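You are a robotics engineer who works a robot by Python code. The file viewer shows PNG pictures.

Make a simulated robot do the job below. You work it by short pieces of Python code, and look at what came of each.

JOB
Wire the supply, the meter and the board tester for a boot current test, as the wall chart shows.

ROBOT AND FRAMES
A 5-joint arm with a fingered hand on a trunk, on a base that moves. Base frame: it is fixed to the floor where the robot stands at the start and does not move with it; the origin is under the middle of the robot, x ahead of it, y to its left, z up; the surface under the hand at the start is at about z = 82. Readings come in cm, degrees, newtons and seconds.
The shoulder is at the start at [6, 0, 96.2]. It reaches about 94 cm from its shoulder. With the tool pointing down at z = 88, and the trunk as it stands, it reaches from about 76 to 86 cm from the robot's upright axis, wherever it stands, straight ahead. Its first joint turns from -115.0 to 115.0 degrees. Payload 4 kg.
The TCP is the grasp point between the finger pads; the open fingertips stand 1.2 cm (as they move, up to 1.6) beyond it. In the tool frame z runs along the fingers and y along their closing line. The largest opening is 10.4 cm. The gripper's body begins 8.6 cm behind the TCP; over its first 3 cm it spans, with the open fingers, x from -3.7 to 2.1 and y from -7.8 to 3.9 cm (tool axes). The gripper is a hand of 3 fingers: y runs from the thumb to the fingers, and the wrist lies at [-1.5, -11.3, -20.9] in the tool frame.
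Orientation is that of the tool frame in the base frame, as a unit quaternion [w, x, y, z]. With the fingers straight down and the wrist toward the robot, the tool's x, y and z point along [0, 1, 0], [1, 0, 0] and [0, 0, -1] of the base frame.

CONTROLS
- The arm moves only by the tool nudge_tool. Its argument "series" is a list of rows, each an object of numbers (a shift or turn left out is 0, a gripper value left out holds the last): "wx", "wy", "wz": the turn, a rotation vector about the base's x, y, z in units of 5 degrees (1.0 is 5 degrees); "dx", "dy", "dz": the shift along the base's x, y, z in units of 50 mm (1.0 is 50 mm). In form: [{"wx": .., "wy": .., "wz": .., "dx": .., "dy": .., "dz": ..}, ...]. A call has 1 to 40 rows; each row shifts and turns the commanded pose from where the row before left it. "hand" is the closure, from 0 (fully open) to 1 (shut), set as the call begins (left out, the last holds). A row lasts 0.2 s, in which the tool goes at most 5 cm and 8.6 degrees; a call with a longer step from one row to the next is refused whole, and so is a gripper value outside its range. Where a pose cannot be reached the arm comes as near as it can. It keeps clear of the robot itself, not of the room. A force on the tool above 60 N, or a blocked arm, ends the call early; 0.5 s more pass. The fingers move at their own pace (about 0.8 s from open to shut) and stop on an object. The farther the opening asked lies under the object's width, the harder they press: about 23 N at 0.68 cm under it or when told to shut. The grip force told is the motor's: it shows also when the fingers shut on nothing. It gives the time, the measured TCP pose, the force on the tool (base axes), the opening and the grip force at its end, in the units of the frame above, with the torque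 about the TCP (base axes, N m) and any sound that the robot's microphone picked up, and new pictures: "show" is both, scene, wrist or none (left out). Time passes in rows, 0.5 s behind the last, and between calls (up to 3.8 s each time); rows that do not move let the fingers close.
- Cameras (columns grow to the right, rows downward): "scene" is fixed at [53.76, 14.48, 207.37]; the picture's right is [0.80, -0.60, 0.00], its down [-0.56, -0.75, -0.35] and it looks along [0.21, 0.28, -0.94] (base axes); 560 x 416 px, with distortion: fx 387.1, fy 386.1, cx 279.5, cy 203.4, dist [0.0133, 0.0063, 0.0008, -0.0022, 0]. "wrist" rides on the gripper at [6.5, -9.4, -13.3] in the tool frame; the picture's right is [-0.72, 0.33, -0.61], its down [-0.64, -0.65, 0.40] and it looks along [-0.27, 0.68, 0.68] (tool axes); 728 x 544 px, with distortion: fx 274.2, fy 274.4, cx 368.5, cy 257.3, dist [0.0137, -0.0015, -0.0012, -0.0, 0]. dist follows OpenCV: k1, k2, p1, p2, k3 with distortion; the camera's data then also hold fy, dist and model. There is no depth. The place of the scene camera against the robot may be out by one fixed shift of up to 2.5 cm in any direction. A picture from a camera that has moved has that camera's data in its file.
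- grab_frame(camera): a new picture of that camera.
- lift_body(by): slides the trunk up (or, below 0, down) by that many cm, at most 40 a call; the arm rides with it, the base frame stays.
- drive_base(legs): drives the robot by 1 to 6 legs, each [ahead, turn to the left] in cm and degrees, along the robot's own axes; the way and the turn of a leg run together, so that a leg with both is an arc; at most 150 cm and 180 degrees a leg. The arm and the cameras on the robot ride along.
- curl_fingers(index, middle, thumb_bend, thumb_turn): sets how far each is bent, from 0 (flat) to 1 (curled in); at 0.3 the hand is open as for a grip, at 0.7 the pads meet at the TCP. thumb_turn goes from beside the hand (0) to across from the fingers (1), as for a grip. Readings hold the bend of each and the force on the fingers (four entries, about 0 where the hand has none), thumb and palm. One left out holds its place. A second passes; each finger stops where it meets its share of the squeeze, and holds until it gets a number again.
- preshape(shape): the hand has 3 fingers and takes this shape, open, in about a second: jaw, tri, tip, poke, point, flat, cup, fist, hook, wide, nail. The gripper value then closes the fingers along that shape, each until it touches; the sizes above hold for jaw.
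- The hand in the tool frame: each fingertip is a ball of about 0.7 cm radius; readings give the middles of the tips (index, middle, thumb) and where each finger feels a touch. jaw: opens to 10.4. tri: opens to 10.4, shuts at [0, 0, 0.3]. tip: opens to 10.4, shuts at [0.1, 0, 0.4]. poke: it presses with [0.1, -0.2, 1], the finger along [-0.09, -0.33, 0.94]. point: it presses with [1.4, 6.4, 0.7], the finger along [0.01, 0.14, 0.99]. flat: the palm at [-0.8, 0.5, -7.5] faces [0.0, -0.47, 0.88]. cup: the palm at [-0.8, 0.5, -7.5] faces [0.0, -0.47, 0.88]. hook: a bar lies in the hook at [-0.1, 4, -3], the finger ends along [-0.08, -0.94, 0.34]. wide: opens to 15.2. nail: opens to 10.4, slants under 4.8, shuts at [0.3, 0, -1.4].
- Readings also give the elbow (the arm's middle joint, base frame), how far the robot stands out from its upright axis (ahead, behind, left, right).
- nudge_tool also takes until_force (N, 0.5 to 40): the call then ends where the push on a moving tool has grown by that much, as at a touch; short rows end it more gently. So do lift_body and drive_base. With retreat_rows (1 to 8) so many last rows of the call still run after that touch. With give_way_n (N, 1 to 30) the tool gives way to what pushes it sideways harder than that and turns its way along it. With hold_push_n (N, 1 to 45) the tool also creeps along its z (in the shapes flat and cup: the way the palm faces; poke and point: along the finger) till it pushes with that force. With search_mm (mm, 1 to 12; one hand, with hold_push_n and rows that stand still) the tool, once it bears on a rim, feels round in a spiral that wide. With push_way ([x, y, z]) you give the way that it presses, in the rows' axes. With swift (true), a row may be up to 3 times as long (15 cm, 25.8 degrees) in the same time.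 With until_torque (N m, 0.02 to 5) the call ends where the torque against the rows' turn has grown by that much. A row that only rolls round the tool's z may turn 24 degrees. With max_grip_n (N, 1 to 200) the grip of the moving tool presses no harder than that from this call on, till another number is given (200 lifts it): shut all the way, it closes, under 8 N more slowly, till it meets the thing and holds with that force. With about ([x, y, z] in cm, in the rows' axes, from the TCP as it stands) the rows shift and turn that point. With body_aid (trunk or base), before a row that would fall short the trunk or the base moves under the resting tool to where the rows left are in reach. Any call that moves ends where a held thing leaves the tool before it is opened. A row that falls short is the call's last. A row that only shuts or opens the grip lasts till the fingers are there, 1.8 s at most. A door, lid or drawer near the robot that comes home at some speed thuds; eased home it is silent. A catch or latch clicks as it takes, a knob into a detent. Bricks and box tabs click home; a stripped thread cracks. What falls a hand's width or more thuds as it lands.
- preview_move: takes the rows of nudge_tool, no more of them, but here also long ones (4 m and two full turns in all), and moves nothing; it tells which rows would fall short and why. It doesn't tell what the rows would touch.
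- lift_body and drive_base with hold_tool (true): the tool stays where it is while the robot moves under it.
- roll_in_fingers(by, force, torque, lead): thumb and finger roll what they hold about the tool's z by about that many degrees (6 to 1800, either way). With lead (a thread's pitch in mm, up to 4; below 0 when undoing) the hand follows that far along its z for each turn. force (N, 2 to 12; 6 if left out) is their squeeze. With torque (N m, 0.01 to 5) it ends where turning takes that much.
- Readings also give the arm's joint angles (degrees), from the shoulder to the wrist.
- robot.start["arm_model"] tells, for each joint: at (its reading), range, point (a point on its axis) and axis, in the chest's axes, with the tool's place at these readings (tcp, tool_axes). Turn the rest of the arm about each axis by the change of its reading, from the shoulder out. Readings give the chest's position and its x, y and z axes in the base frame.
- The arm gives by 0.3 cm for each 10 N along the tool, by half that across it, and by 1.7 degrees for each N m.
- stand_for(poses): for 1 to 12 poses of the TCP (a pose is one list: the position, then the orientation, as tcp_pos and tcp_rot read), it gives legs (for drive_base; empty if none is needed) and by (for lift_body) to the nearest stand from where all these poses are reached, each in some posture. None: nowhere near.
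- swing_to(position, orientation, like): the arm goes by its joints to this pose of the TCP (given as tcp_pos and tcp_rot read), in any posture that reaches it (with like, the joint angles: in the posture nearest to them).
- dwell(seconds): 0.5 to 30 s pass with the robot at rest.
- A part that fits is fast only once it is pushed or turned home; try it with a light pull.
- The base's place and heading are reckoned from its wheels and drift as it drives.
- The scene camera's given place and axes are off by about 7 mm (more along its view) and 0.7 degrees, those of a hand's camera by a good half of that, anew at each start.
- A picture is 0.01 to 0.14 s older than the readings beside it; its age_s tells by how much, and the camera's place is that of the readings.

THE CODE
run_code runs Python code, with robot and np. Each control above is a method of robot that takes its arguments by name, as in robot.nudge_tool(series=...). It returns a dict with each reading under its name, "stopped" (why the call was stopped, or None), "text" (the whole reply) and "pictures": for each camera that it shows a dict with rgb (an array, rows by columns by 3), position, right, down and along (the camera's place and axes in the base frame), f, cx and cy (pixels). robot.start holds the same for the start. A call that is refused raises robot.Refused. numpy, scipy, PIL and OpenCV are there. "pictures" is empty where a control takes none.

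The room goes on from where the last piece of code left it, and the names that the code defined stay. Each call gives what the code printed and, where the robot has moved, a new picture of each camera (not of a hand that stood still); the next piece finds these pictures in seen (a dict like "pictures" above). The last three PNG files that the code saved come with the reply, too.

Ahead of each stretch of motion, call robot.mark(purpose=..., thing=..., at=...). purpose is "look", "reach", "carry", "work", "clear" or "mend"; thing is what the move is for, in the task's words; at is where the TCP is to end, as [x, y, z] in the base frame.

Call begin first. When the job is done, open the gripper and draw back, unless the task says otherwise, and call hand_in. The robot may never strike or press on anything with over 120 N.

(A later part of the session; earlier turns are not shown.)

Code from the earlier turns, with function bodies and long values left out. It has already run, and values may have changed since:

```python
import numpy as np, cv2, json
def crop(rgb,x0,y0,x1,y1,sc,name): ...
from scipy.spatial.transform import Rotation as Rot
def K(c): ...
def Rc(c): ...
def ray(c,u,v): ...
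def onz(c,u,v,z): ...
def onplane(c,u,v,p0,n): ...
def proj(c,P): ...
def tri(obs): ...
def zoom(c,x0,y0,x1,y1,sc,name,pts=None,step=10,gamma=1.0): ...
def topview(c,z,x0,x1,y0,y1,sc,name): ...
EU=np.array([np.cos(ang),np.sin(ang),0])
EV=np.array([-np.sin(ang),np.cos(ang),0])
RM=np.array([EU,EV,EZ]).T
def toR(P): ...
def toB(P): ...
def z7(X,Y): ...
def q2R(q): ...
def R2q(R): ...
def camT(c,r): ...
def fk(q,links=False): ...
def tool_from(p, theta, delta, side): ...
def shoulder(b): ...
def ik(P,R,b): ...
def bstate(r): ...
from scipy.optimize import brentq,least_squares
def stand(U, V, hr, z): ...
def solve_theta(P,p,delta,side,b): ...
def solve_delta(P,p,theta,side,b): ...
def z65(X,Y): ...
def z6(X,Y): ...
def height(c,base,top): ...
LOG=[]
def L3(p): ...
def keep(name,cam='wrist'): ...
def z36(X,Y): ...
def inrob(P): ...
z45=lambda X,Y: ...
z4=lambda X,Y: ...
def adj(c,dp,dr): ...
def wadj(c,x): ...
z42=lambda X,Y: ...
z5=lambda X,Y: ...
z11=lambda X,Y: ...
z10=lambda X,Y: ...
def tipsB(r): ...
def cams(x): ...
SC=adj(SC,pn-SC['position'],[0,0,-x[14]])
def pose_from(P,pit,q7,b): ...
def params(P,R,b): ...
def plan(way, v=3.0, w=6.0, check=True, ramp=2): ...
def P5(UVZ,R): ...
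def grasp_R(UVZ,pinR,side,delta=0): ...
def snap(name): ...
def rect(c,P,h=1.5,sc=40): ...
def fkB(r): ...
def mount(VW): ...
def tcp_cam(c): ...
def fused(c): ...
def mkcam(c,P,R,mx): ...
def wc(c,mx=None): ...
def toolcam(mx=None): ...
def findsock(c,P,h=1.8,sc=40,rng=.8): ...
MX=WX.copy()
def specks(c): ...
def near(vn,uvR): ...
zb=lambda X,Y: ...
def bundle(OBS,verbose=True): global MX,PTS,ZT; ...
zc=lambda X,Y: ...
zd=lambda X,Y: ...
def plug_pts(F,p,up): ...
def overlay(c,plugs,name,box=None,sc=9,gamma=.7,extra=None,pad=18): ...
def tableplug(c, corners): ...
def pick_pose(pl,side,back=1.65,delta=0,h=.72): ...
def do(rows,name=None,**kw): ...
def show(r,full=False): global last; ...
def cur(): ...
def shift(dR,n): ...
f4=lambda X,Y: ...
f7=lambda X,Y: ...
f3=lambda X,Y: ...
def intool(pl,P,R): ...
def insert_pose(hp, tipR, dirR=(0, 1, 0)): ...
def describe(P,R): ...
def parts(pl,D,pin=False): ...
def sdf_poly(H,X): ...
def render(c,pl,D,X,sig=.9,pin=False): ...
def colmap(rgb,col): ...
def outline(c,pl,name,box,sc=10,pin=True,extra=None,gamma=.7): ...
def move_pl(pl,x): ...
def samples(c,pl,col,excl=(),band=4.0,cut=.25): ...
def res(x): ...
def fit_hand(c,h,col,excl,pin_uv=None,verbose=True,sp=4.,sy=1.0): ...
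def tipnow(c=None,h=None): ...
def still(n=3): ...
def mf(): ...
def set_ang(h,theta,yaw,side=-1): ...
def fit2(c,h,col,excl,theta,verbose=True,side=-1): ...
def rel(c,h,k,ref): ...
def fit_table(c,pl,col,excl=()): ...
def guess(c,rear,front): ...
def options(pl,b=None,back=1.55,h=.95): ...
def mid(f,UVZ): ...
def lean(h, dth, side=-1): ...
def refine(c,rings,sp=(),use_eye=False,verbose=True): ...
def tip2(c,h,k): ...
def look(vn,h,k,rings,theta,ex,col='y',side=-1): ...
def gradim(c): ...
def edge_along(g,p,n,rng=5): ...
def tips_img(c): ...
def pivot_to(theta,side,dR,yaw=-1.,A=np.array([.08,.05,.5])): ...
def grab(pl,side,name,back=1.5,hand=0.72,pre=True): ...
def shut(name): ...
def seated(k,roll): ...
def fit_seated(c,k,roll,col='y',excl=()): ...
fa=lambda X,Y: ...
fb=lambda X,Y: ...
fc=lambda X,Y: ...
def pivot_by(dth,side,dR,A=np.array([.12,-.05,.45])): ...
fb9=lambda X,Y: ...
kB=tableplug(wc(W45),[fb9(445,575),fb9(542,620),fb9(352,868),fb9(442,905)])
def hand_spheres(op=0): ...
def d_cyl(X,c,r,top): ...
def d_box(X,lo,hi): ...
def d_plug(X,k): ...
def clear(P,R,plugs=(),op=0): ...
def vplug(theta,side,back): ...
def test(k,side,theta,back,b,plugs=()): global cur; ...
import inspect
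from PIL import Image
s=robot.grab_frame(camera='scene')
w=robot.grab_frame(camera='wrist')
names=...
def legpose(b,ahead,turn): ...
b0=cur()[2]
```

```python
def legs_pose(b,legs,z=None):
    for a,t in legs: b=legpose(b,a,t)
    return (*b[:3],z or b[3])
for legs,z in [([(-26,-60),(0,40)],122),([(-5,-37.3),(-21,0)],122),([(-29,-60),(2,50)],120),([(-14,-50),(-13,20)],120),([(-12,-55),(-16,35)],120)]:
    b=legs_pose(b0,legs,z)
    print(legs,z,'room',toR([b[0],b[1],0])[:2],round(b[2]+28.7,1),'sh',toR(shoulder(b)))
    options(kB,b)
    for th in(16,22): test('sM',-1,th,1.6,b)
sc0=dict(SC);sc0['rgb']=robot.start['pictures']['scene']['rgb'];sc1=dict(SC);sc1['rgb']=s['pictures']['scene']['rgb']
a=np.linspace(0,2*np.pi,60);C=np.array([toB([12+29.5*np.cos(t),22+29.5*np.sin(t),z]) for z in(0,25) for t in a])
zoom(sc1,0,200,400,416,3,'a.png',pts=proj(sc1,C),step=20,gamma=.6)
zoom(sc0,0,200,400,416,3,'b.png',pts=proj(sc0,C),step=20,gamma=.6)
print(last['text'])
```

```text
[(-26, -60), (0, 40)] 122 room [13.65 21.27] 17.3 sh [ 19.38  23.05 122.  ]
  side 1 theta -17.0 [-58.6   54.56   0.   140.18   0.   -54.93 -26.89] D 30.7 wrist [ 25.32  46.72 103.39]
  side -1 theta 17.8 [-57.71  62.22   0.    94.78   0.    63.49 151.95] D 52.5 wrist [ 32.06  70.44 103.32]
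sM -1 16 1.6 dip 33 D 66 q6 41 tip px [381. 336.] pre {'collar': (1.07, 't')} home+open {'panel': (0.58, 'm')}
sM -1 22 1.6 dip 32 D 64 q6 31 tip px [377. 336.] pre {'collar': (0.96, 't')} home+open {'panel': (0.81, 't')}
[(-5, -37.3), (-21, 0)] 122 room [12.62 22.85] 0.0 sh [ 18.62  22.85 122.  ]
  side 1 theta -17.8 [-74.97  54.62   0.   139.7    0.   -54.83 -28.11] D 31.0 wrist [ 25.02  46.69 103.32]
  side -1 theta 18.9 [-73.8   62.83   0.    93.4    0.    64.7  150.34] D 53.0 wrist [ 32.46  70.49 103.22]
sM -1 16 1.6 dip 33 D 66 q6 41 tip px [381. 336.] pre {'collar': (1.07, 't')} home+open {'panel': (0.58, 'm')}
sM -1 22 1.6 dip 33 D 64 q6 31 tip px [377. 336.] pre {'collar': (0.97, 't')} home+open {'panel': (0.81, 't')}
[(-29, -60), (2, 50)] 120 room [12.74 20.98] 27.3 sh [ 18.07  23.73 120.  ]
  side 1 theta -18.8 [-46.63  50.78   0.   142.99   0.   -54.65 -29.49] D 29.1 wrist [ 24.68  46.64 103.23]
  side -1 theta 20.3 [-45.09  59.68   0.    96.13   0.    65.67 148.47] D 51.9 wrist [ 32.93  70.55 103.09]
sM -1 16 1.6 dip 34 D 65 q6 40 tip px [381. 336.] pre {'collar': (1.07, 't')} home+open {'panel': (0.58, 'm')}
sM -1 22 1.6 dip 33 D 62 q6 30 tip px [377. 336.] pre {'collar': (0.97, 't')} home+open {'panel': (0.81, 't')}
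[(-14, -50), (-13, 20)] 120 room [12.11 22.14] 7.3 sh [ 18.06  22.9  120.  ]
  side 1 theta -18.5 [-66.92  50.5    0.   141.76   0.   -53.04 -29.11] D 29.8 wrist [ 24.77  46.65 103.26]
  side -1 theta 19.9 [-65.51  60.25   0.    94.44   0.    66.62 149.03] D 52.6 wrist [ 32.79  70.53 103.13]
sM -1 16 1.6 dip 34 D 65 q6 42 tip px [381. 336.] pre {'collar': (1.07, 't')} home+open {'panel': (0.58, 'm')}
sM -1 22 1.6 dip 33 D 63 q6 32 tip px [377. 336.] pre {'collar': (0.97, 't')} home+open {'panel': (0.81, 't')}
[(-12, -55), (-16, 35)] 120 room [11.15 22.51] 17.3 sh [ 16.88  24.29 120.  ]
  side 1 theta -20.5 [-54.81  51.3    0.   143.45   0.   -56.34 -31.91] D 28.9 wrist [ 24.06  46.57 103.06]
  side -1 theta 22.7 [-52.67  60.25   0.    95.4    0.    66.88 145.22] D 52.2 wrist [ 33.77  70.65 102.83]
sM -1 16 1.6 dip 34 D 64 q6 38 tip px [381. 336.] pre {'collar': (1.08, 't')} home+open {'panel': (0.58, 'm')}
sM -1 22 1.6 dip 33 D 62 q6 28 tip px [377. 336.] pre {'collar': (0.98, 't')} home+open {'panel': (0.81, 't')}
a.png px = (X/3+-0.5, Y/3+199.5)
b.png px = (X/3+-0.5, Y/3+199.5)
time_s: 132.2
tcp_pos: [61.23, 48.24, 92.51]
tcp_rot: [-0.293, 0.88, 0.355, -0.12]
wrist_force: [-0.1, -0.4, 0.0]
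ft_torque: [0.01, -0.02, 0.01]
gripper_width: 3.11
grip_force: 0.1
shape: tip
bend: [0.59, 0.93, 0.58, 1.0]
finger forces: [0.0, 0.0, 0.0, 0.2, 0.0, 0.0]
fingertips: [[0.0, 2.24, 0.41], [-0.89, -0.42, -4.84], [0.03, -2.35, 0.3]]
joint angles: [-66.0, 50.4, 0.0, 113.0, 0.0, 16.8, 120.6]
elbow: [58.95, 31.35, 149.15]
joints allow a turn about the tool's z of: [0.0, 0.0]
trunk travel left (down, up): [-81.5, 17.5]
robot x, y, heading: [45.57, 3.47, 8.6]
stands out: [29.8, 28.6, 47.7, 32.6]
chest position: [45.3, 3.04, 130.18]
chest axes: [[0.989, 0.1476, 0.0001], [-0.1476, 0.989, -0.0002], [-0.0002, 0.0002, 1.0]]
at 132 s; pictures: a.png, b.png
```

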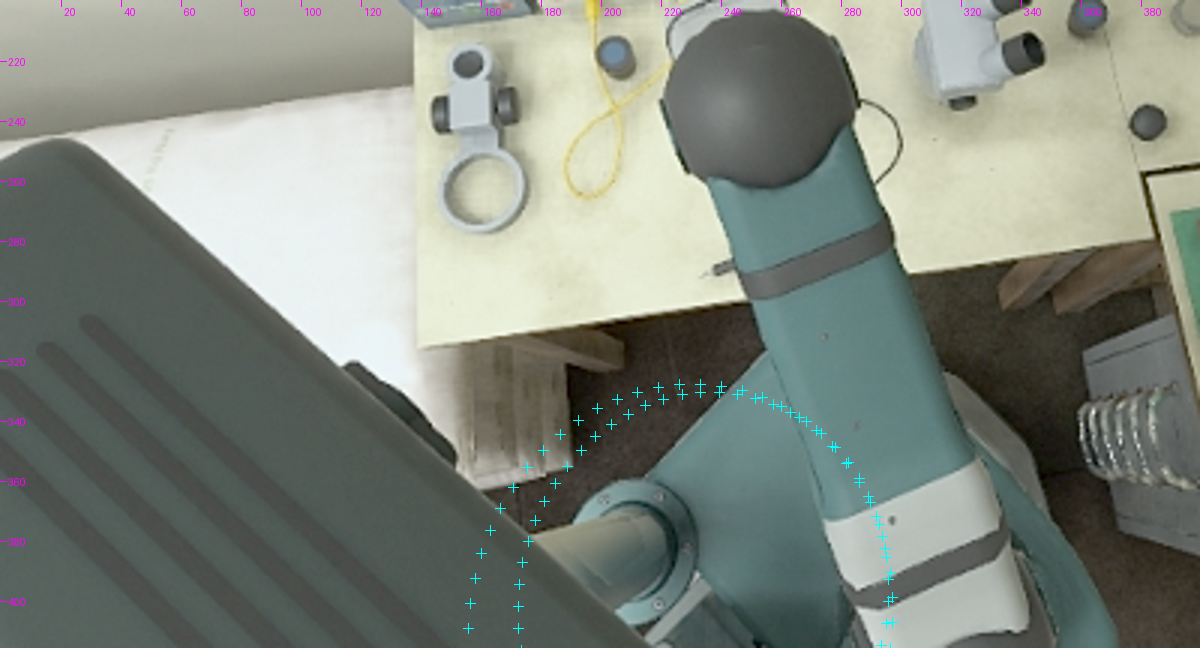

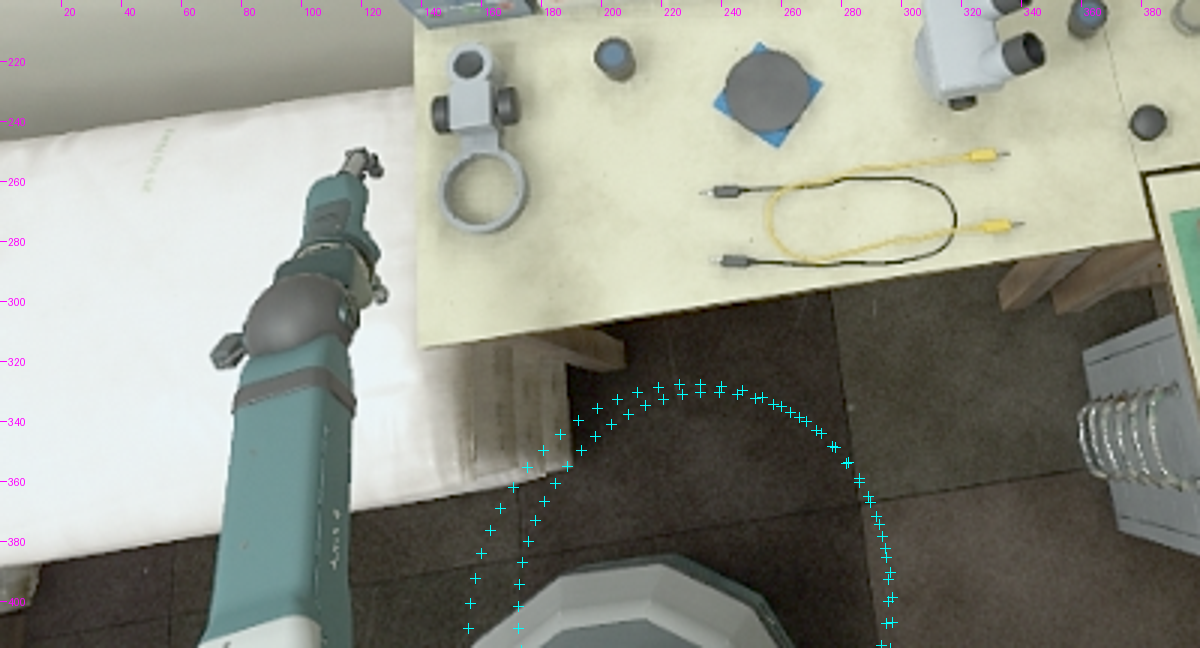

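```python
for px in [(189,355),(189,322),(207,322),(207,313)]:
    print(px,[toR(onz(SC,*px,z))[:2].round(1) for z in(0,10,20)])
for px in [(143,367),(143,320),(60,377),(0,385),(137,228)]:
    print(px,[toR(onz(SC,*px,z))[:2].round(1) for z in(40,50,60,70,80)])
zoom(sc0,100,280,260,416,7,'a.png',step=10,gamma=.6)
print(robot.start['text'][:1500])
```

```text
(189, 355) [array([-8.4, 43. ]), array([-6.1, 42.8]), array([-3.8, 42.6])]
(189, 322) [array([-7.6, 58.8]), array([-5.3, 57.8]), array([-3. , 56.7])]
(207, 322) [array([ 1.5, 57.4]), array([ 3.4, 56.5]), array([ 5.2, 55.5])]
(207, 313) [array([ 1.9, 61.8]), array([ 3.7, 60.7]), array([ 5.5, 59.5])]
(143, 367) [array([-17.5,  40.3]), array([-14.1,  40.2]), array([-10.7,  40.1]), array([-7.3, 39.9]), array([-3.9, 39.8])]
(143, 320) [array([-17.3,  58.3]), array([-13.9,  57.1]), array([-10.5,  55.9]), array([-7.1, 54.7]), array([-3.7, 53.5])]
(60, 377) [array([-49.6,  41.6]), array([-44.3,  41.4]), array([-39. ,  41.2]), array([-33.6,  40.9]), array([-28.3,  40.7])]
(0, 385) [array([-72.2,  42.3]), array([-65.6,  42. ]), array([-58.9,  41.8]), array([-52.2,  41.5]), array([-45.5,  41.3])]
(137, 228) [array([-19.3,  98.9]), array([-15.8,  95.2]), array([-12.3,  91.6]), array([-8.8, 87.9]), array([-5.3, 84.3])]
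a.png px = (X/7+99.5, Y/7+279.5)
time_s: 0.0
tcp_pos: [26.67, 58.81, 95.47]
tcp_rot: [-0.002, 0.183, 0.983, 0.0]
wrist_force: [0.0, 0.8, -0.1]
ft_torque: [0.02, 0.03, 0.03]
gripper_width: 10.4
grip_force: 0.0
shape: jaw
bend: [0.3, 0.3, 0.3, 0.97]
finger forces: [0.1, 0.0, 0.0, 0.0, 0.0, 0.0]
fingertips: [[0.65, 5.81, 0.29], [-1.09, 5.88, 0.45], [0.07, -5.88, 0.16]]
joint angles: [-69.2, 22.9, 0.0, 88.9, 0.0, 31.2, 0.4]
elbow: [12.21, 15.43, 126.05]
trunk travel left (down, up): [-47.5, 51.5]
robot x, y, heading: [-0.11, 0.29, 0.0]
stands out: [31.3, 28.6, 65.9, 32.6]
chest position: [-0.06, 0.05, 96.28]
chest axes: [[1.0, 0.0, 0.0], [0.0, 1.0, -0.0002], [0.0, 0.0002, 1.0]]
at 132 s; pictures: a.png
```

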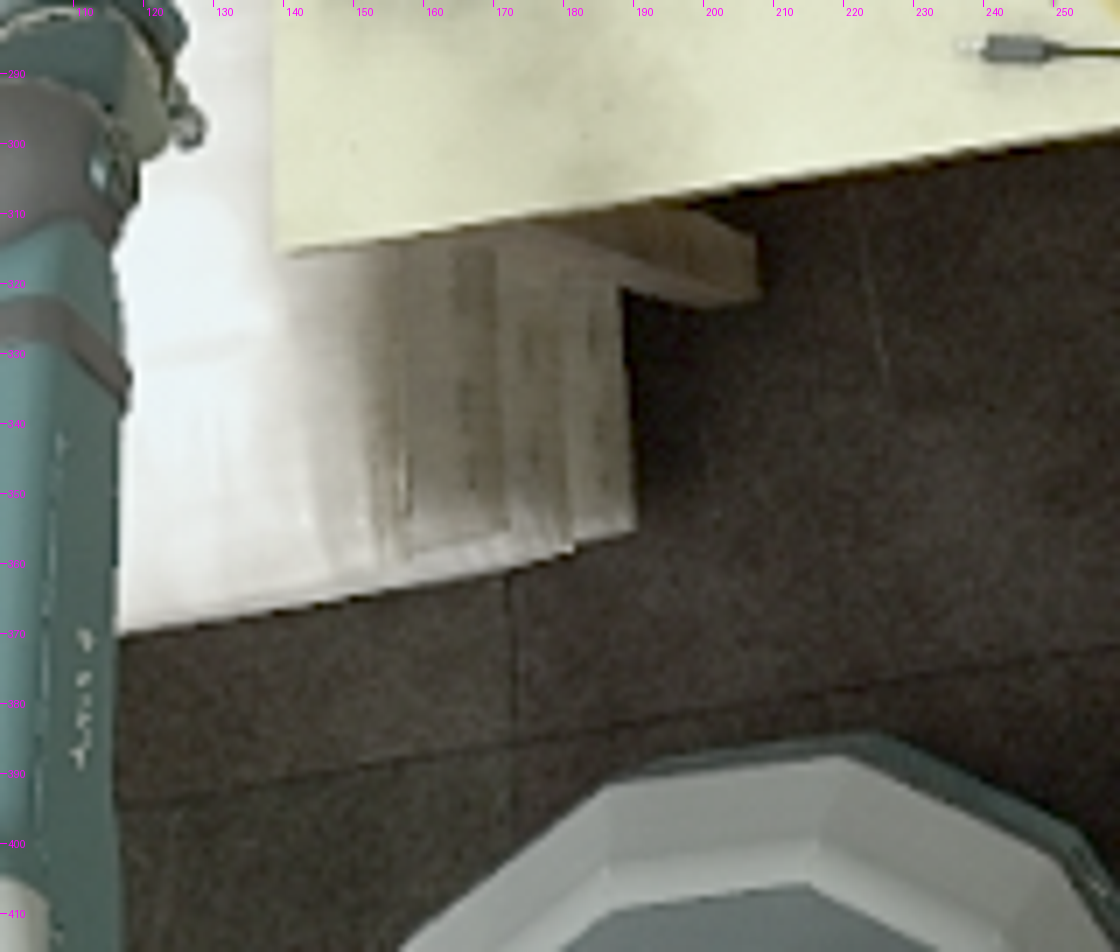

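```python
legs=[(-25,0),(11.5,65)]
b=legs_pose(b0,legs)
print('room',toR([b[0],b[1],0])[:2],round(b[2]+28.7,1),'sh',toR(shoulder(b)))
options(kB,b)
for th in(16,22): test('sM',-1,th,1.6,b)
P,R,_=cur();print(ik(P,R,b)['q'],ik(P,R,b)['err'],ik(P,R,legs_pose(b0,legs[:1]))['D'])
robot.mark(purpose='reach',thing='second plug of the black lead',at=[float(v) for v in toB([28.6,58.5,83.3])])
r=robot.drive_base(legs=[list(l) for l in legs],hold_tool=True);show(r,True)
```

```text
room [22.15 19.49] 102.3 sh [ 20.87  25.36 130.18]
  side 1 theta -15.8 [ 25.09  71.76   0.   132.96   0.   -64.5  -25.19] D 34.6 wrist [ 25.73  46.77 103.48]
  side -1 theta 16.3 [ 25.61  72.63   0.    92.42   0.    54.89 154.13] D 53.4 wrist [ 31.52  70.37 103.45]
sM -1 16 1.6 dip 33 D 66 q6 35 tip px [381. 336.] pre {'collar': (1.06, 't')} home+open {'panel': (0.58, 'm')}
sM -1 22 1.6 dip 32 D 64 q6 24 tip px [377. 336.] pre {'collar': (0.95, 't')} home+open {'panel': (0.81, 't')}
[ 28.28  52.78   0.   105.93   0.    21.47  91.37] -0.09522471406984755 58.97539158086478
t 147.5 tcpR [31.68 71.18 92.36] F_R [ 0.44  1.27 -0.4 ] T [-0.01, -0.01, 0.02] w 3.11 grip 0.0 stopped None
  q [28.5, 53.4, 0.0, 104.6, 0.0, 22.2, 90.7] base [28.0, 6.3, 72.0] chest z 130.23 ff [0.1, 0.2, 0.0, 0.1, 0.0, 0.0] tips [[0.0, 2.24, 0.41], [-0.89, -0.42, -4.84], [0.03, -2.35, 0.3]]
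   time_s 147.5
   tcp_pos [61.97, 47.22, 92.36]
   tcp_rot [-0.296, 0.883, 0.344, -0.117]
   wrist_force [1.0, 0.9, -0.4]
   ft_torque [-0.01, -0.01, 0.02]
   gripper_width 3.11
   grip_force 0.0
   shape tip
   bend [0.59, 0.93, 0.58, 1.0]
   finger forces [0.1, 0.2, 0.0, 0.1, 0.0, 0.0]
   fingertips [[0.0, 2.24, 0.41], [-0.89, -0.42, -4.84], [0.03, -2.35, 0.3]]
   joint angles [28.5, 53.4, 0.0, 104.6, 0.0, 22.2, 90.7]
   elbow [51.11, 32.28, 147.44]
   trunk travel left (down, up) [-81.5, 17.5]
   robot x, y, heading [28.0, 6.3, 72.0]
   stands out [57.2, 28.6, 32.6, 32.6]
   chest position [27.73, 6.2, 130.23]
   chest axes [[0.3108, 0.9505, -0.0001], [-0.9505, 0.3108, -0.0001], [0.0, 0.0001, 1.0]]
time_s: 147.5
tcp_pos: [61.97, 47.22, 92.36]
tcp_rot: [-0.296, 0.883, 0.344, -0.117]
wrist_force: [1.0, 0.9, -0.4]
ft_torque: [-0.01, -0.01, 0.02]
gripper_width: 3.11
grip_force: 0.0
shape: tip
bend: [0.59, 0.93, 0.58, 1.0]
finger forces: [0.1, 0.2, 0.0, 0.1, 0.0, 0.0]
fingertips: [[0.0, 2.24, 0.41], [-0.89, -0.42, -4.84], [0.03, -2.35, 0.3]]
joint angles: [28.5, 53.4, 0.0, 104.6, 0.0, 22.2, 90.7]
elbow: [51.11, 32.28, 147.44]
trunk travel left (down, up): [-81.5, 17.5]
robot x, y, heading: [28.0, 6.3, 72.0]
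stands out: [57.2, 28.6, 32.6, 32.6]
chest position: [27.73, 6.2, 130.23]
chest axes: [[0.3108, 0.9505, -0.0001], [-0.9505, 0.3108, -0.0001], [0.0, 0.0001, 1.0]]
at 148 s; pictures: scene, wrist
```

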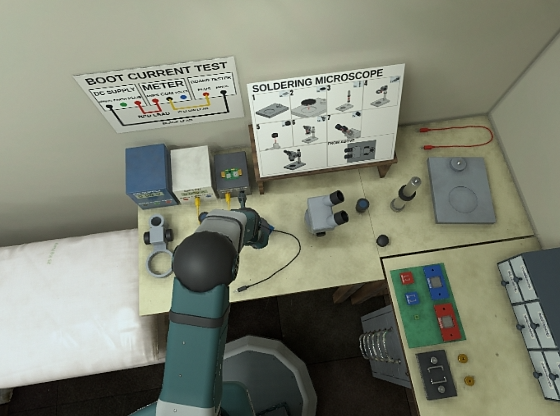

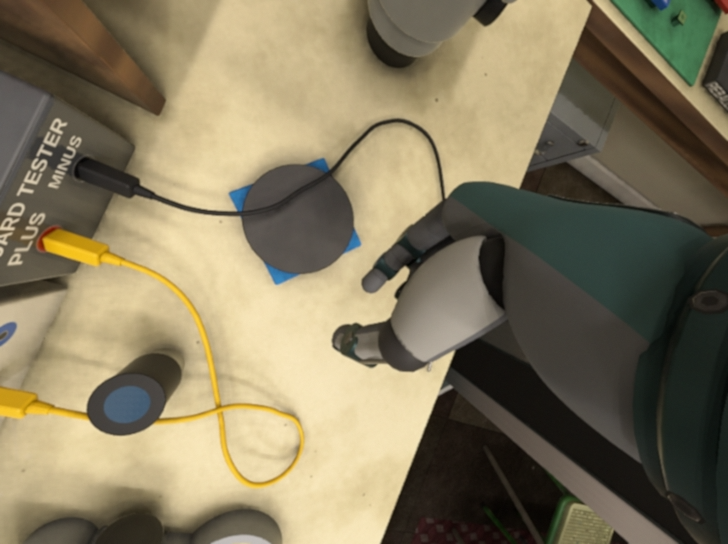

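```python
s=dict(robot.start)
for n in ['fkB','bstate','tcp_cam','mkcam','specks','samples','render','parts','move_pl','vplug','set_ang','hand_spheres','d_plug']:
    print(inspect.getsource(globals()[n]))
W51=dict(seen['wrist']);W51['r']=last
print([k for k in W51]);print(W51['position'],W51['right'])
for v in (W50,W51):
    v.pop('pose',None)
    print([(np.round(t[0]).astype(int).tolist(),np.round(t[1][:2],2).tolist()) for t in specks(v)])
print(RM,EU,EV)
```

```text
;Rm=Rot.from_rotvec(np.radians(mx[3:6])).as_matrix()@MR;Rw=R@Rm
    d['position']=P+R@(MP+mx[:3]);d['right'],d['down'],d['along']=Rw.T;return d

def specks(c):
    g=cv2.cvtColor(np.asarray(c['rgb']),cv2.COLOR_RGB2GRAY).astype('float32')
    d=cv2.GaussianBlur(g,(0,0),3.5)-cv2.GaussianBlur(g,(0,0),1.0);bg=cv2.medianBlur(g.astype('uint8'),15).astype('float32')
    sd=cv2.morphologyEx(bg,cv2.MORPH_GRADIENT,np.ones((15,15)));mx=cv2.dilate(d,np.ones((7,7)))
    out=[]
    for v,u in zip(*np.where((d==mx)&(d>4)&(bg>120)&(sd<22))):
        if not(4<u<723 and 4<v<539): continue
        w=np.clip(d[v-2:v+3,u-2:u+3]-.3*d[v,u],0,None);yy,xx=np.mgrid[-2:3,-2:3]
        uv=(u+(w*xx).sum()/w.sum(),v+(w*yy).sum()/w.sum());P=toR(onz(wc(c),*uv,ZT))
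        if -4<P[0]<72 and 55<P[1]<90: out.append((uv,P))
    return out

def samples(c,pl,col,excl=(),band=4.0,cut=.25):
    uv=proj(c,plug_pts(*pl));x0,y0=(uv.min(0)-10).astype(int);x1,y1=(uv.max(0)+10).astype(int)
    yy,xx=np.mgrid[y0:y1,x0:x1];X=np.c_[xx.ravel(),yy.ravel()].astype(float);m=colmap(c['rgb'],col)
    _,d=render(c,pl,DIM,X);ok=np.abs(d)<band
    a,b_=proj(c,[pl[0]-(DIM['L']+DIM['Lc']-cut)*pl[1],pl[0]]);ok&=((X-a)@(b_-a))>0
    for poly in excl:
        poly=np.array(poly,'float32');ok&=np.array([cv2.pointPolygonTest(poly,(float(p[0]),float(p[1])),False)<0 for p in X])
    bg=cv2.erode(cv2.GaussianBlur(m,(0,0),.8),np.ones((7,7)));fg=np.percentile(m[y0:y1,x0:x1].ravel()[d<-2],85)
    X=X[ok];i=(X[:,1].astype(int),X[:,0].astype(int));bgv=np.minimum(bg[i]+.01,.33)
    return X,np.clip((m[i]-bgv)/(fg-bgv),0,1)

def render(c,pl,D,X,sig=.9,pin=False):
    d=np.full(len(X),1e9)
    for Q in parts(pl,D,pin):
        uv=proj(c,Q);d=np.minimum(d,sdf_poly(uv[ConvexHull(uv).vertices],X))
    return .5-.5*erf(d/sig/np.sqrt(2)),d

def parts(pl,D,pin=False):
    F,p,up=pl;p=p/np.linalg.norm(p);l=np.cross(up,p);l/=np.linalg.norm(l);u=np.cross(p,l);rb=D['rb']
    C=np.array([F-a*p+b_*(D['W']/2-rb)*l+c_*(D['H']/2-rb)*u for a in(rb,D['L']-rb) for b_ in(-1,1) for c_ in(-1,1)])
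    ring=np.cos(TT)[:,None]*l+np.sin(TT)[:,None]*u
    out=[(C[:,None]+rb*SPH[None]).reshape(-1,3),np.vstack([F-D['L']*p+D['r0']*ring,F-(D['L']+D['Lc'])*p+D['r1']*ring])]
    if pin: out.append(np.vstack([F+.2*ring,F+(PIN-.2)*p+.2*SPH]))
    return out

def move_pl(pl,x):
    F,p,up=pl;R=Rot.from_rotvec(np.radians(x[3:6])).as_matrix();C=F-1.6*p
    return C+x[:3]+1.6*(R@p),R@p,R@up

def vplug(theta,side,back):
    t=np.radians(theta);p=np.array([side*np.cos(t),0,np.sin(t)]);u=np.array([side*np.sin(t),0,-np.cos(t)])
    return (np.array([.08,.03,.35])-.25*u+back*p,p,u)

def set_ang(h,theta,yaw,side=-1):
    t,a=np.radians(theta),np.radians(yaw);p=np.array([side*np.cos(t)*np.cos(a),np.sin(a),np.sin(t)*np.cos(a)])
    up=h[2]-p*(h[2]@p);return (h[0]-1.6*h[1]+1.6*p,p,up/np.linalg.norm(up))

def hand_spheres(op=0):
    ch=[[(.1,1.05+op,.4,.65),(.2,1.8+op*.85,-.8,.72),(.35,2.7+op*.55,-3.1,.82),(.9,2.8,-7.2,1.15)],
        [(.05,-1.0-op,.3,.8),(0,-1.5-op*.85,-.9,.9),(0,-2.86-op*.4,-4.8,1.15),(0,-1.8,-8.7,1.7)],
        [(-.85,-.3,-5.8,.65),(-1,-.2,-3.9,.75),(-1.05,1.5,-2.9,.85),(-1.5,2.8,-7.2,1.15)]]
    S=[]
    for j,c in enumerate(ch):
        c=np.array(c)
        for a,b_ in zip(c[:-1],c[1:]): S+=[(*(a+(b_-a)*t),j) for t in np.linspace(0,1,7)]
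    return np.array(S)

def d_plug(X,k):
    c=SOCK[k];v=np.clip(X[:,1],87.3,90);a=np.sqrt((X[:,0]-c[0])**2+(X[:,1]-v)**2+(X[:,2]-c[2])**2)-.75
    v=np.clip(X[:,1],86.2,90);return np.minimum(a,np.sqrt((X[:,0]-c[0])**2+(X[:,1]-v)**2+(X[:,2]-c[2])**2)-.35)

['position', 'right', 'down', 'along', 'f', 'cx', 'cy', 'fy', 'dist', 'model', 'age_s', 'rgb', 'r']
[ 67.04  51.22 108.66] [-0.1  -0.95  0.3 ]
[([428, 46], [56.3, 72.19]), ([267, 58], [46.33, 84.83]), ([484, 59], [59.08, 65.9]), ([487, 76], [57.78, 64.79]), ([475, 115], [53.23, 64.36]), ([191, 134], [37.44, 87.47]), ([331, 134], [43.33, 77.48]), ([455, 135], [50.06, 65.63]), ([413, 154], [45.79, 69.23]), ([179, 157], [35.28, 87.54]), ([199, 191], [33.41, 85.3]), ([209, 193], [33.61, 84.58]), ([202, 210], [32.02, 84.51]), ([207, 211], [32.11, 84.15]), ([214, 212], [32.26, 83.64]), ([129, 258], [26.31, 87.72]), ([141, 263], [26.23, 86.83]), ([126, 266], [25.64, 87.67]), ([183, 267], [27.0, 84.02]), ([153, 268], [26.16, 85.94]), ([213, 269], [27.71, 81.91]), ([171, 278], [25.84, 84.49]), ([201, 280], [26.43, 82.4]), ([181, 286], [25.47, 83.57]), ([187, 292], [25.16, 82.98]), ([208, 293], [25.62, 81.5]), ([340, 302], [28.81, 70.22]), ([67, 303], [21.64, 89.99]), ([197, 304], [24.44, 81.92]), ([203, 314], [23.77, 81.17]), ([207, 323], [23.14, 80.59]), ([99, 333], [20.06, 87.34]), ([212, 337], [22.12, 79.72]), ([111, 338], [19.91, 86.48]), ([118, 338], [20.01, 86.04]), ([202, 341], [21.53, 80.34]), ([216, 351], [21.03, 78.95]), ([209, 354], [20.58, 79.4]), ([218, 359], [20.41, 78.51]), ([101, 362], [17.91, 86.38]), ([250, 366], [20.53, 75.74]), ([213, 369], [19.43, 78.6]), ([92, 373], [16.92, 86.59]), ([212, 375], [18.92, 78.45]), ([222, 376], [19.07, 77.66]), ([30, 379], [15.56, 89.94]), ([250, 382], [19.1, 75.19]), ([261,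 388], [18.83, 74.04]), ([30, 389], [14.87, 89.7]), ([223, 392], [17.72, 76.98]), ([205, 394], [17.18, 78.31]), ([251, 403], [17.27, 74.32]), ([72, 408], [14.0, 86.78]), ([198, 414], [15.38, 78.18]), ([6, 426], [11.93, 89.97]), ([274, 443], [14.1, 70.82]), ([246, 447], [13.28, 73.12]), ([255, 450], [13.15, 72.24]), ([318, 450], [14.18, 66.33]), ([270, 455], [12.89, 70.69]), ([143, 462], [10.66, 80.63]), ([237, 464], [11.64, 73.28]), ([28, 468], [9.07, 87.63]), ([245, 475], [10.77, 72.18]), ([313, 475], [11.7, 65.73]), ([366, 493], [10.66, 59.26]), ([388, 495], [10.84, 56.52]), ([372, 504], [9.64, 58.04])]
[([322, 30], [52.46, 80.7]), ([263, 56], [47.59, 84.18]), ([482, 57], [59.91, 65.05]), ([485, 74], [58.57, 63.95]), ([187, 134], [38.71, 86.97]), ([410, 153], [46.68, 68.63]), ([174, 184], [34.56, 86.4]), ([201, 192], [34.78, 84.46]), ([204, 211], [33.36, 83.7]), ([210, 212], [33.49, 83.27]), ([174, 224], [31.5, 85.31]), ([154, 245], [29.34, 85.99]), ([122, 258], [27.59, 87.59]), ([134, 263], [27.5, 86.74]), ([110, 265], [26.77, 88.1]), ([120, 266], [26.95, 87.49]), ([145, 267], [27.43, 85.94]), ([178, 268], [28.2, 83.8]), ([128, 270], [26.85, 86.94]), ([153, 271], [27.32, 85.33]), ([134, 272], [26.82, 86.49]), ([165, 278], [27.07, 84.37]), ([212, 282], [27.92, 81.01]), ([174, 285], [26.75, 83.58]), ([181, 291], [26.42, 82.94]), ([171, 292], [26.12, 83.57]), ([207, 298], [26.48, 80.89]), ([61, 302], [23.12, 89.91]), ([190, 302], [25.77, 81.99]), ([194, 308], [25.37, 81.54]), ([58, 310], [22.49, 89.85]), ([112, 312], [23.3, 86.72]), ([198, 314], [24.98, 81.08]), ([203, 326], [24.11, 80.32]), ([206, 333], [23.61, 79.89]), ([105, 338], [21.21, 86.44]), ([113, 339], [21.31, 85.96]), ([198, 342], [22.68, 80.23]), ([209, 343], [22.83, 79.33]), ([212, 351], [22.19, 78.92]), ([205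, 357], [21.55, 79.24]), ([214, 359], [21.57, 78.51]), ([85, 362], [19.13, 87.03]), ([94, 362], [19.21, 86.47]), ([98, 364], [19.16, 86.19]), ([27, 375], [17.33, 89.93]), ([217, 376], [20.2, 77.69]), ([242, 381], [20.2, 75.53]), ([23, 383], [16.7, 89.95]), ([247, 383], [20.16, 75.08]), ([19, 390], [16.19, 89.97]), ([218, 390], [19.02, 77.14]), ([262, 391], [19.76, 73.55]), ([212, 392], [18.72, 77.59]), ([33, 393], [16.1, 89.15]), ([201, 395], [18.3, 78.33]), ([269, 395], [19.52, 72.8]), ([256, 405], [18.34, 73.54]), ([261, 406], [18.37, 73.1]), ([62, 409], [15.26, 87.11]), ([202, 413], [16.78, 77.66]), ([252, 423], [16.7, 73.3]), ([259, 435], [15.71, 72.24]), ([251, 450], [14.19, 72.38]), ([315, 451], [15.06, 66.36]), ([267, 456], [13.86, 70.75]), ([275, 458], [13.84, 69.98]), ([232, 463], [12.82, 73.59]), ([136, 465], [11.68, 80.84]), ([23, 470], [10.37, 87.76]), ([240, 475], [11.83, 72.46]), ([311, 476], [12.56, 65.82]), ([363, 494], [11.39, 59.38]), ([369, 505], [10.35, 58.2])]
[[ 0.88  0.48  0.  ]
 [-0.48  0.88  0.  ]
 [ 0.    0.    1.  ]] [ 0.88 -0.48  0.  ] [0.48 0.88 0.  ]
at 148 s; pictures: none, as the robot has not moved
```

```python
S0=specks(W50);S1=specks(W51)
pairs=[((267,58),(263,56)),((484,59),(482,57)),((487,76),(485,74)),((191,134),(187,134)),((413,154),(410,153)),((202,341),(198,342)),((318,450),(315,451)),((366,493),(363,494)),((372,504),(369,505)),((28,468),(23,470))]
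near=lambda S,p:min(S,key=lambda t:np.hypot(t[0][0]-p[0],t[0][1]-p[1]))[1]
A_=np.array([toB(near(S0,a)) for a,_ in pairs])[:,:2];B_=np.array([toB(near(S1,b_)) for _,b_ in pairs])[:,:2]
def rigid2(A_,B_):
    f=lambda x:((B_-B_.mean(0))@np.array([[np.cos(x[2]),np.sin(x[2])],[-np.sin(x[2]),np.cos(x[2])]])+B_.mean(0)+x[:2]-A_).ravel()
    x=least_squares(f,np.zeros(3),loss='soft_l1',f_scale=.05).x;Rz=Rot.from_euler('z',x[2]).as_matrix();m=np.r_[B_.mean(0),0]
    print('res',np.round(f(x),2),'yaw',np.degrees(x[2]));return Rz,m+np.r_[x[:2],0]-Rz@m
CR,CT=rigid2(A_,B_);print(CT, toR(CR@np.array(last['tcp_pos'])+CT))
```

```text
res [ 0.01 -0.04 -0.    0.03 -0.02  0.02 -0.05 -0.04 -0.01  0.02  0.    0.    0.02 -0.01  0.02 -0.    0.03  0.01 -0.01  0.  ] yaw 1.1689770763650755
[ 0.27 -0.53  0.  ] [30.72 71.48 92.36]
at 148 s; pictures: none, as the robot has not moved
```

```python
import copy
def fixcam(c):
    c=dict(c);c['position']=CR@np.array(c['position'])+CT
    for k in('right','down','along'): c[k]=CR@np.array(c[k])
    return c
def fix(r):
    if 'raw' in r: r=r['raw']
    o=dict(r);o['raw']=r
    for k in('tcp_pos','elbow','chest position'): o[k]=list(np.round(CR@np.array(r[k])+CT,3))
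    q=Rot.from_matrix(CR@q2R(r['tcp_rot'])).as_quat();o['tcp_rot']=[q[3],*q[:3]]
    for k in('wrist_force','ft_torque','mean force'):
        if k in r: o[k]=np.round(CR@np.array(r[k]),2)
    o['chest axes']=np.array(r['chest axes'])@CR.T
    x=r['robot x, y, heading'];p=CR@np.array([x[0],x[1],0])+CT;o['robot x, y, heading']=[round(p[0],2),round(p[1],2),round(x[2]+np.degrees(np.arctan2(CR[1,0],CR[0,0])),2)]
    o['pictures']={k:(fixcam(v) if k=='wrist' else v) for k,v in r.get('pictures',{}).items()}
    return o
def rawrows(rows):
    out=[]
    for w_ in rows:
        d=CR.T@np.array([w_.get(k,0) for k in('dx','dy','dz')]);a=CR.T@np.array([w_.get(k,0) for k in('wx','wy','wz')])
        out.append({k:round(float(z),4) for k,z in zip(('dx','dy','dz','wx','wy','wz'),[*d,*a])})
    return out
def show(r,full=False):
    global last
    last=r;LOG.append(r)
    print('t',r['time_s'],'tcpR',toR(r['tcp_pos']),'F_R',toR(r['wrist_force']),'T',r['ft_torque'],'w',r['gripper_width'],'grip',r['grip_force'],'stopped',r['stopped'])
    print('  q',r['joint angles'],'chest z',r['chest position'][2],'ff',r['finger forces'],'tips',r['fingertips'])
    for k in r:
        if k not in robot.start and k not in('taken','raw') and not k.startswith('joints allow'): print('  ',k,toR(r[k]) if k=='mean force' else r[k])
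    if full: print(r['text'])
def do(rows,name=None,**kw):
    for k in('push_way','about'):
        if k in kw: kw[k]=[float(z) for z in CR.T@np.array(kw[k])]
    r=fix(robot.nudge_tool(series=rawrows(rows),show='wrist' if name else 'none',**kw));show(r)
    if name:
        c=dict(r['pictures']['wrist']);c['r']=r;globals()[name]=c
    return r
def mark(p,t,UVZ): robot.mark(purpose=p,thing=t,at=[round(float(v),1) for v in CR.T@(toB(UVZ)-CT)])
last=fix(last);W51=fixcam(seen['wrist']);W51['r']=last
print(toR(cur()[0]),toR(shoulder(cur()[2])),ik(*cur())['err'],ik(*cur())['q'])
sc1=dict(SC);sc1['rgb']=seen['scene']['rgb']
zoom(sc1,225,275,265,305,20,'a.png',pts=proj(sc1,[kB[0],kB[0]-2.78*kB[1],kB[0]+1.65*kB[1]]),step=5)
options(kB)
P,R,th=pick_pose(kB,-1,back=1.6,h=.85);print(toR(P),th)
e=params(P+[0,0,4.2],R,cur()[2]);p0=params(*cur());print(p0,e)
rows=plan([e],v=3,w=7)
c=mkcam(W51,P+[0,0,4.2],R,MX);print('plug px',proj(c,[kB[0],kB[0]-2.78*kB[1]]))
```

```text
[30.67 71.45 92.4 ] [ 20.22  24.73 130.23] 0.0706388525055441 [ 28.72  53.5    0.   104.46   0.    22.23  90.62]
a.png px = (X/20+224.5, Y/20+274.5)
  side 1 theta -16.4 [ 25.38  71.53   0.   131.99   0.   -63.52 -26.12] D 35.1 wrist [ 25.51  46.75 103.43]
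  side -1 theta 17.1 [ 26.13  73.36   0.    90.32   0.    56.56 152.9 ] D 54.2 wrist [ 31.83  70.41 103.38]
[28.61 58.57 83.14] 17.214329370552804
[ 61.21  47.94  92.4  180.19  90.62] [ 53.22  37.64  87.34 220.28 152.76]
rows 13 qmin [26.25 53.67  0.   95.41  0.   23.34 92.45 48.46] qmax [ 28.68  66.5    0.   104.38   0.    58.37 152.75  52.24]
plug px [[323.65 325.89]
 [300.73 301.33]]
at 148 s; pictures: a.png
```

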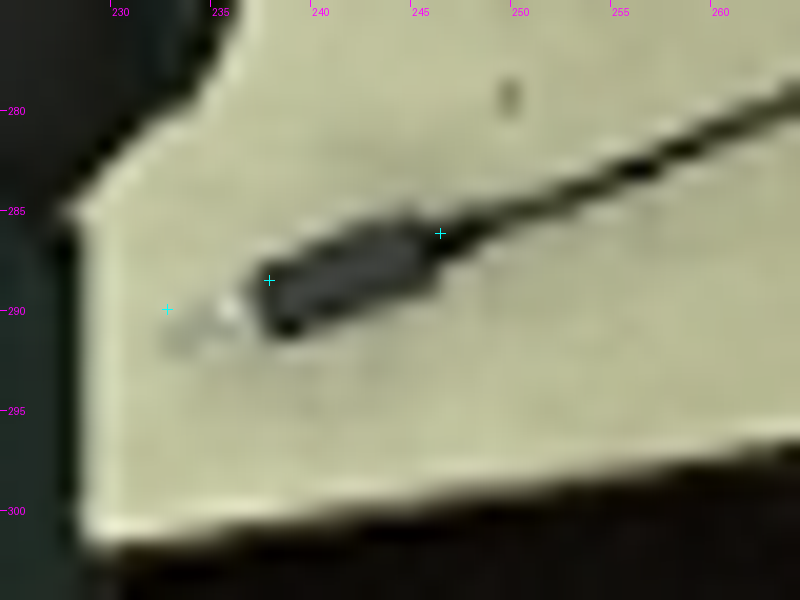

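```python
mark('reach','second plug of the black lead',toR(P))
do(rows,'W52')
c=wc(W52)
zoom(c,270,265,370,365,9,'a.png',pts=proj(c,[kB[0],kB[0]-2.78*kB[1],kB[0]+1.65*kB[1]]),gamma=.7)
```

```text
t 150.6 tcpR [28.68 58.7  87.39] F_R [-0.1   0.18 -0.5 ] T [ 0.    0.   -0.04] w 3.11 grip 0.1 stopped None
  q [26.0, 66.5, 0.0, 95.3, 0.0, 58.6, 152.9] chest z 130.23 ff [0.1, 0.1, 0.1, 0.0, 0.1, 0.0] tips [[0.0, 2.24, 0.41], [-0.89, -0.42, -4.84], [0.03, -2.35, 0.3]]
a.png px = (X/9+269.5, Y/9+264.5)
at 151 s; pictures: scene, wrist, a.png
```

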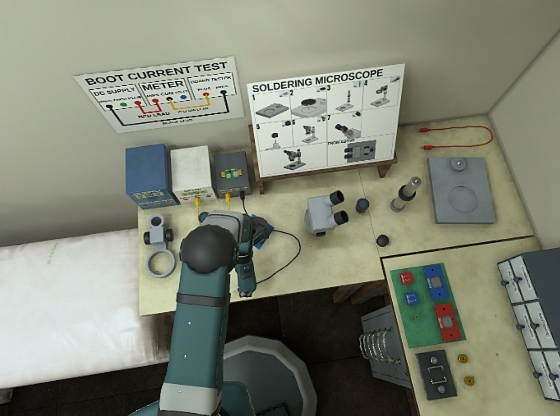

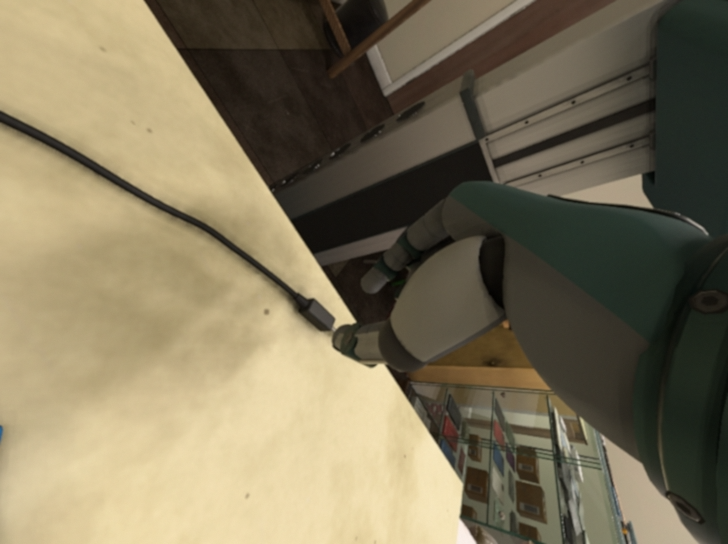

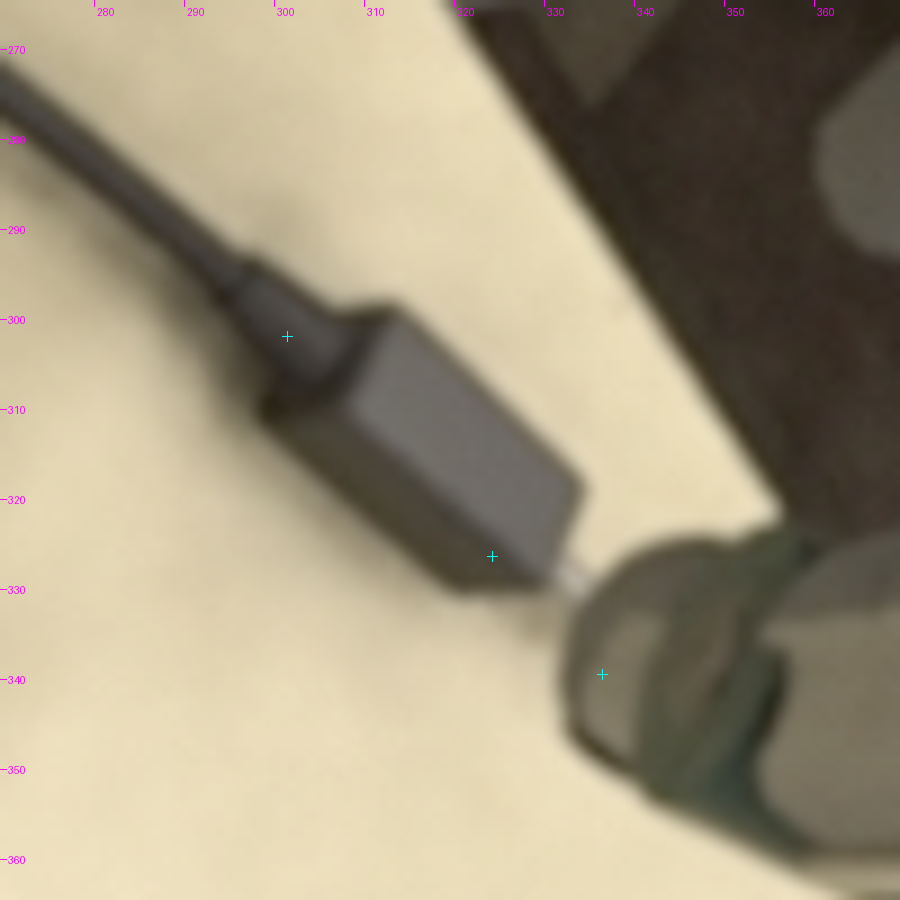

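```python
kB=tableplug(c,[(313.8,297.6),(307.6,309.7),(334.9,318.3),(329.8,330.0)])
print(toR(kB[0]),np.degrees(np.arctan2(*toR(kB[1])[1::-1])))
def colmap(rgb,col):
    f=np.asarray(rgb).astype(float)
    if col=='y': return 1-f[...,2]/(.5*(f[...,0]+f[...,1])+1)
    if col=='r': return 1-.5*(f[...,1]+f[...,2])/(f[...,0]+1)
    if col=='k': return np.clip((215-f[...,0])/135,0,1)
print(c['rgb'][310,325],c['rgb'][320,312],c['rgb'][326,308],c['rgb'][303,328],c['rgb'][314,320])
k2_=fit_table(c,kB,'k',excl=[[(331,320),(360,320),(360,350),(331,350)]])
outline(c,kB,'a.png',(280,280,350,345),sc=12);outline(c,k2_,'b.png',(280,280,350,345),sc=12)
```

```text
[26.86 58.07 82.56] -168.7542058512805
[84 76 63] [43 40 27] [146 133 101] [210 190 147] [80 75 69]
front [26.9  58.17 82.56] dir -168.7 cost 770
a.png px = (X/12+279.5, Y/12+279.5)
b.png px = (X/12+279.5, Y/12+279.5)
at 151 s; pictures: a.png, b.png
```

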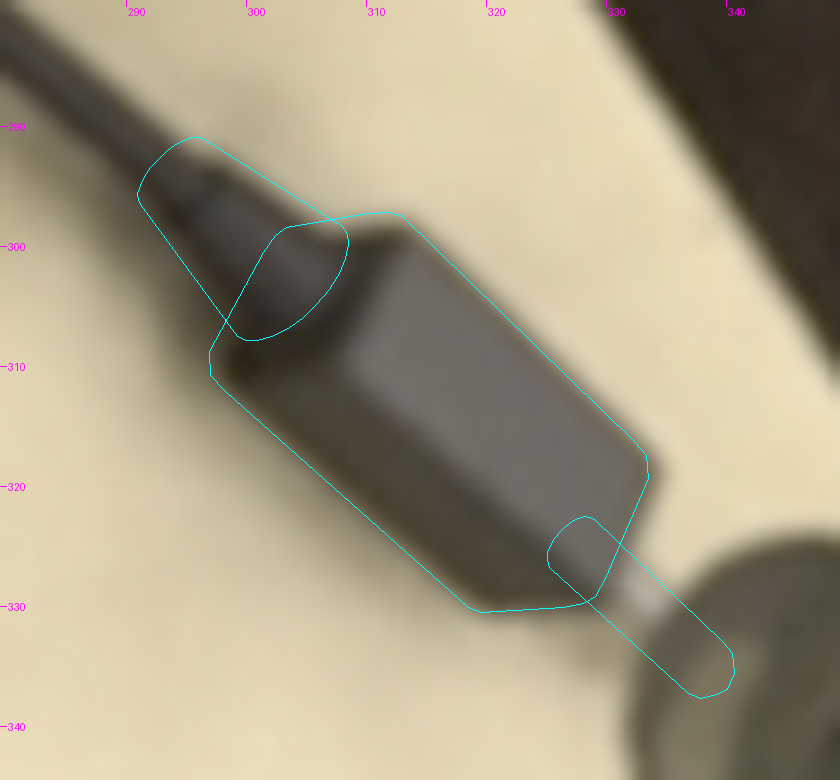

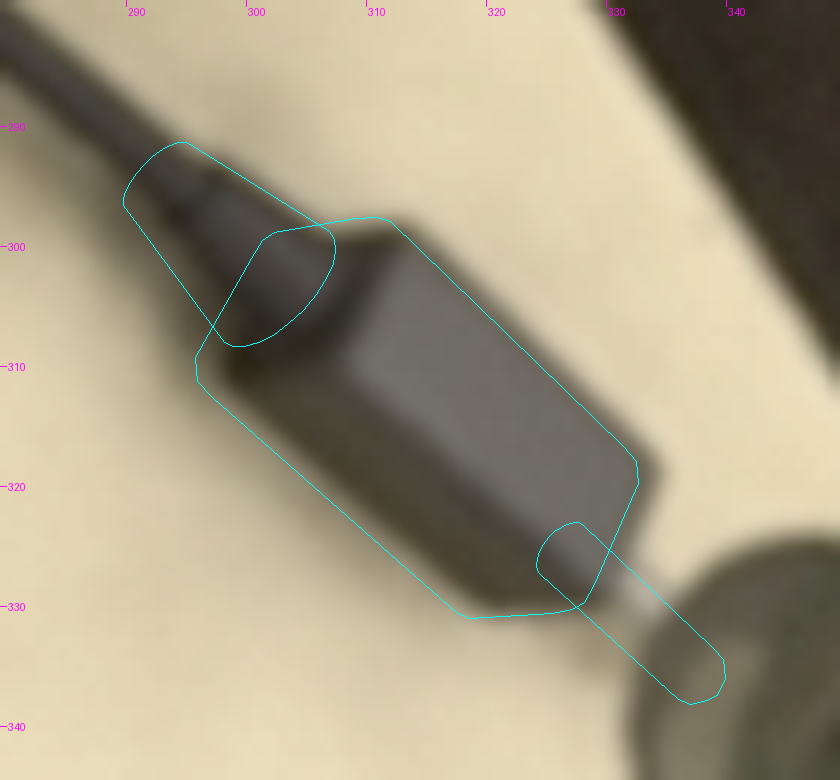

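```python
kB=(kB[0]+.05*kB[1],kB[1],kB[2])
grab(kB,-1,'W53',back=1.6)
```

```text
grip at [28.41 58.38 83.14] theta 21.6
rows 5 qmin [ 26.29  67.26   0.    89.89   0.    58.75 146.66  52.57] qmax [ 26.66  72.91   0.    94.6    0.    59.25 152.08  54.41]
t 151.9 tcpR [28.47 58.32 83.86] F_R [-0.15  0.26  0.1 ] T [-0.02 -0.01  0.02] w 3.11 grip 0.0 stopped None
  q [26.6, 72.7, 0.0, 90.6, 0.0, 58.4, 146.7] chest z 130.24 ff [0.0, 0.0, 0.0, 0.1, 0.1, 0.0] tips [[0.0, 2.24, 0.41], [-0.89, -0.42, -4.84], [0.03, -2.35, 0.3]]
t 153.5 tcpR [28.38 58.4  83.36] F_R [ 0.2  -0.35  1.5 ] T [0.02 0.   0.02] w 3.11 grip 0.1 stopped stopped in row 6: the force on the tool changed by as much as was asked; the commanded pose now lies on the row's line, as far along as the tool got
  q [26.4, 73.6, 0.0, 89.7, 0.0, 58.3, 146.9] chest z 130.23 ff [0.4, 0.1, 0.0, 0.1, 0.5, 0.0] tips [[0.0, 2.24, 0.41], [-0.89, -0.42, -4.84], [-0.03, -2.15, 0.24]]
   touch [[0.29, 2.25, 1.18], None, [0.37, -2.59, 1.22]]
   stopped in row 6 the force on the tool changed by as much as was asked; the commanded pose now lies on the row's line, as far along as the tool got
in tool (array([-1.32, -0.06,  1.29]), array([-0.93,  0.  ,  0.36]), array([-0.36, -0.01, -0.93]))
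at 154 s; pictures: scene, wrist
```

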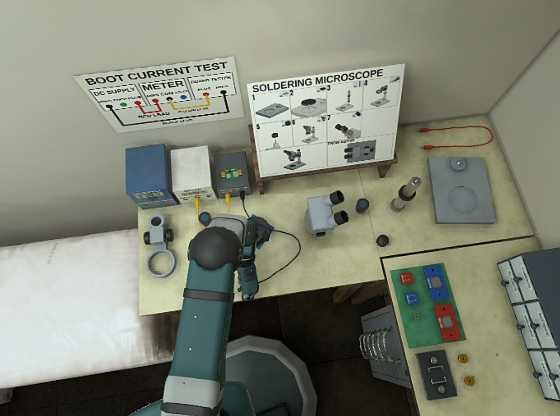

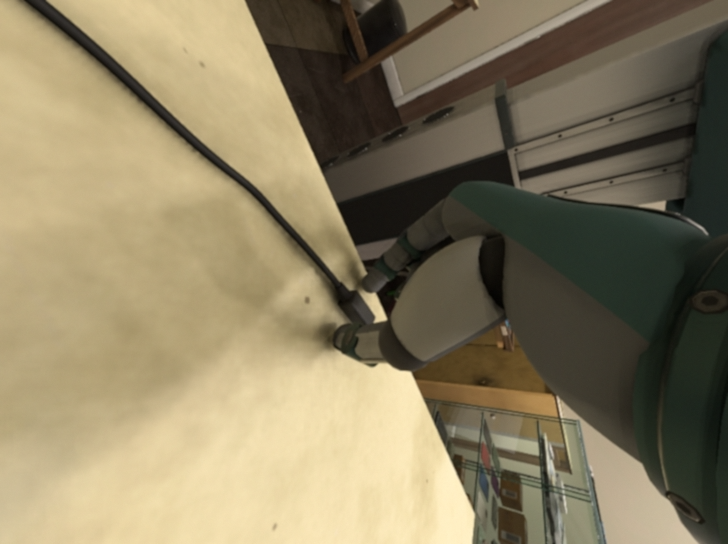

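```python
do(still(1)+shift([0,0,-.14],2)+still(6),'W54',hand=1.0,max_grip_n=200)
hp=intool(kB,*fused(W54));print(hp)
T=toolcam()|{'rgb':W54['rgb']}
outline(T,hp,'a.png',(315,265,400,350),sc=11)
outline(wc(W53a),kB,'b.png',(315,265,400,350),sc=11)
```

```text
t 155.8 tcpR [28.32 58.42 83.4 ] F_R [-0.79 -0.23  4.  ] T [-0.08  0.01  0.  ] w 0.64 grip 23.0 stopped None
  q [26.3, 73.7, 0.0, 89.5, 0.0, 58.7, 147.0] chest z 130.23 ff [24.5, 0.1, 0.1, 0.0, 20.4, 0.0] tips [[0.02, 0.99, 0.4], [-0.77, -0.25, -5.64], [0.02, -1.0, 0.24]]
   mean force [-0.15 -0.73  3.85]
   touch [[0.07, 0.65, 0.49], None, [-0.03, -0.53, 0.33]]
(array([-1.27, -0.04,  1.3 ]), array([-0.93,  0.  ,  0.36]), array([-0.36, -0.  , -0.93]))
a.png px = (X/11+314.5, Y/11+264.5)
b.png px = (X/11+314.5, Y/11+264.5)
at 156 s; pictures: scene, wrist, a.png, b.png
```

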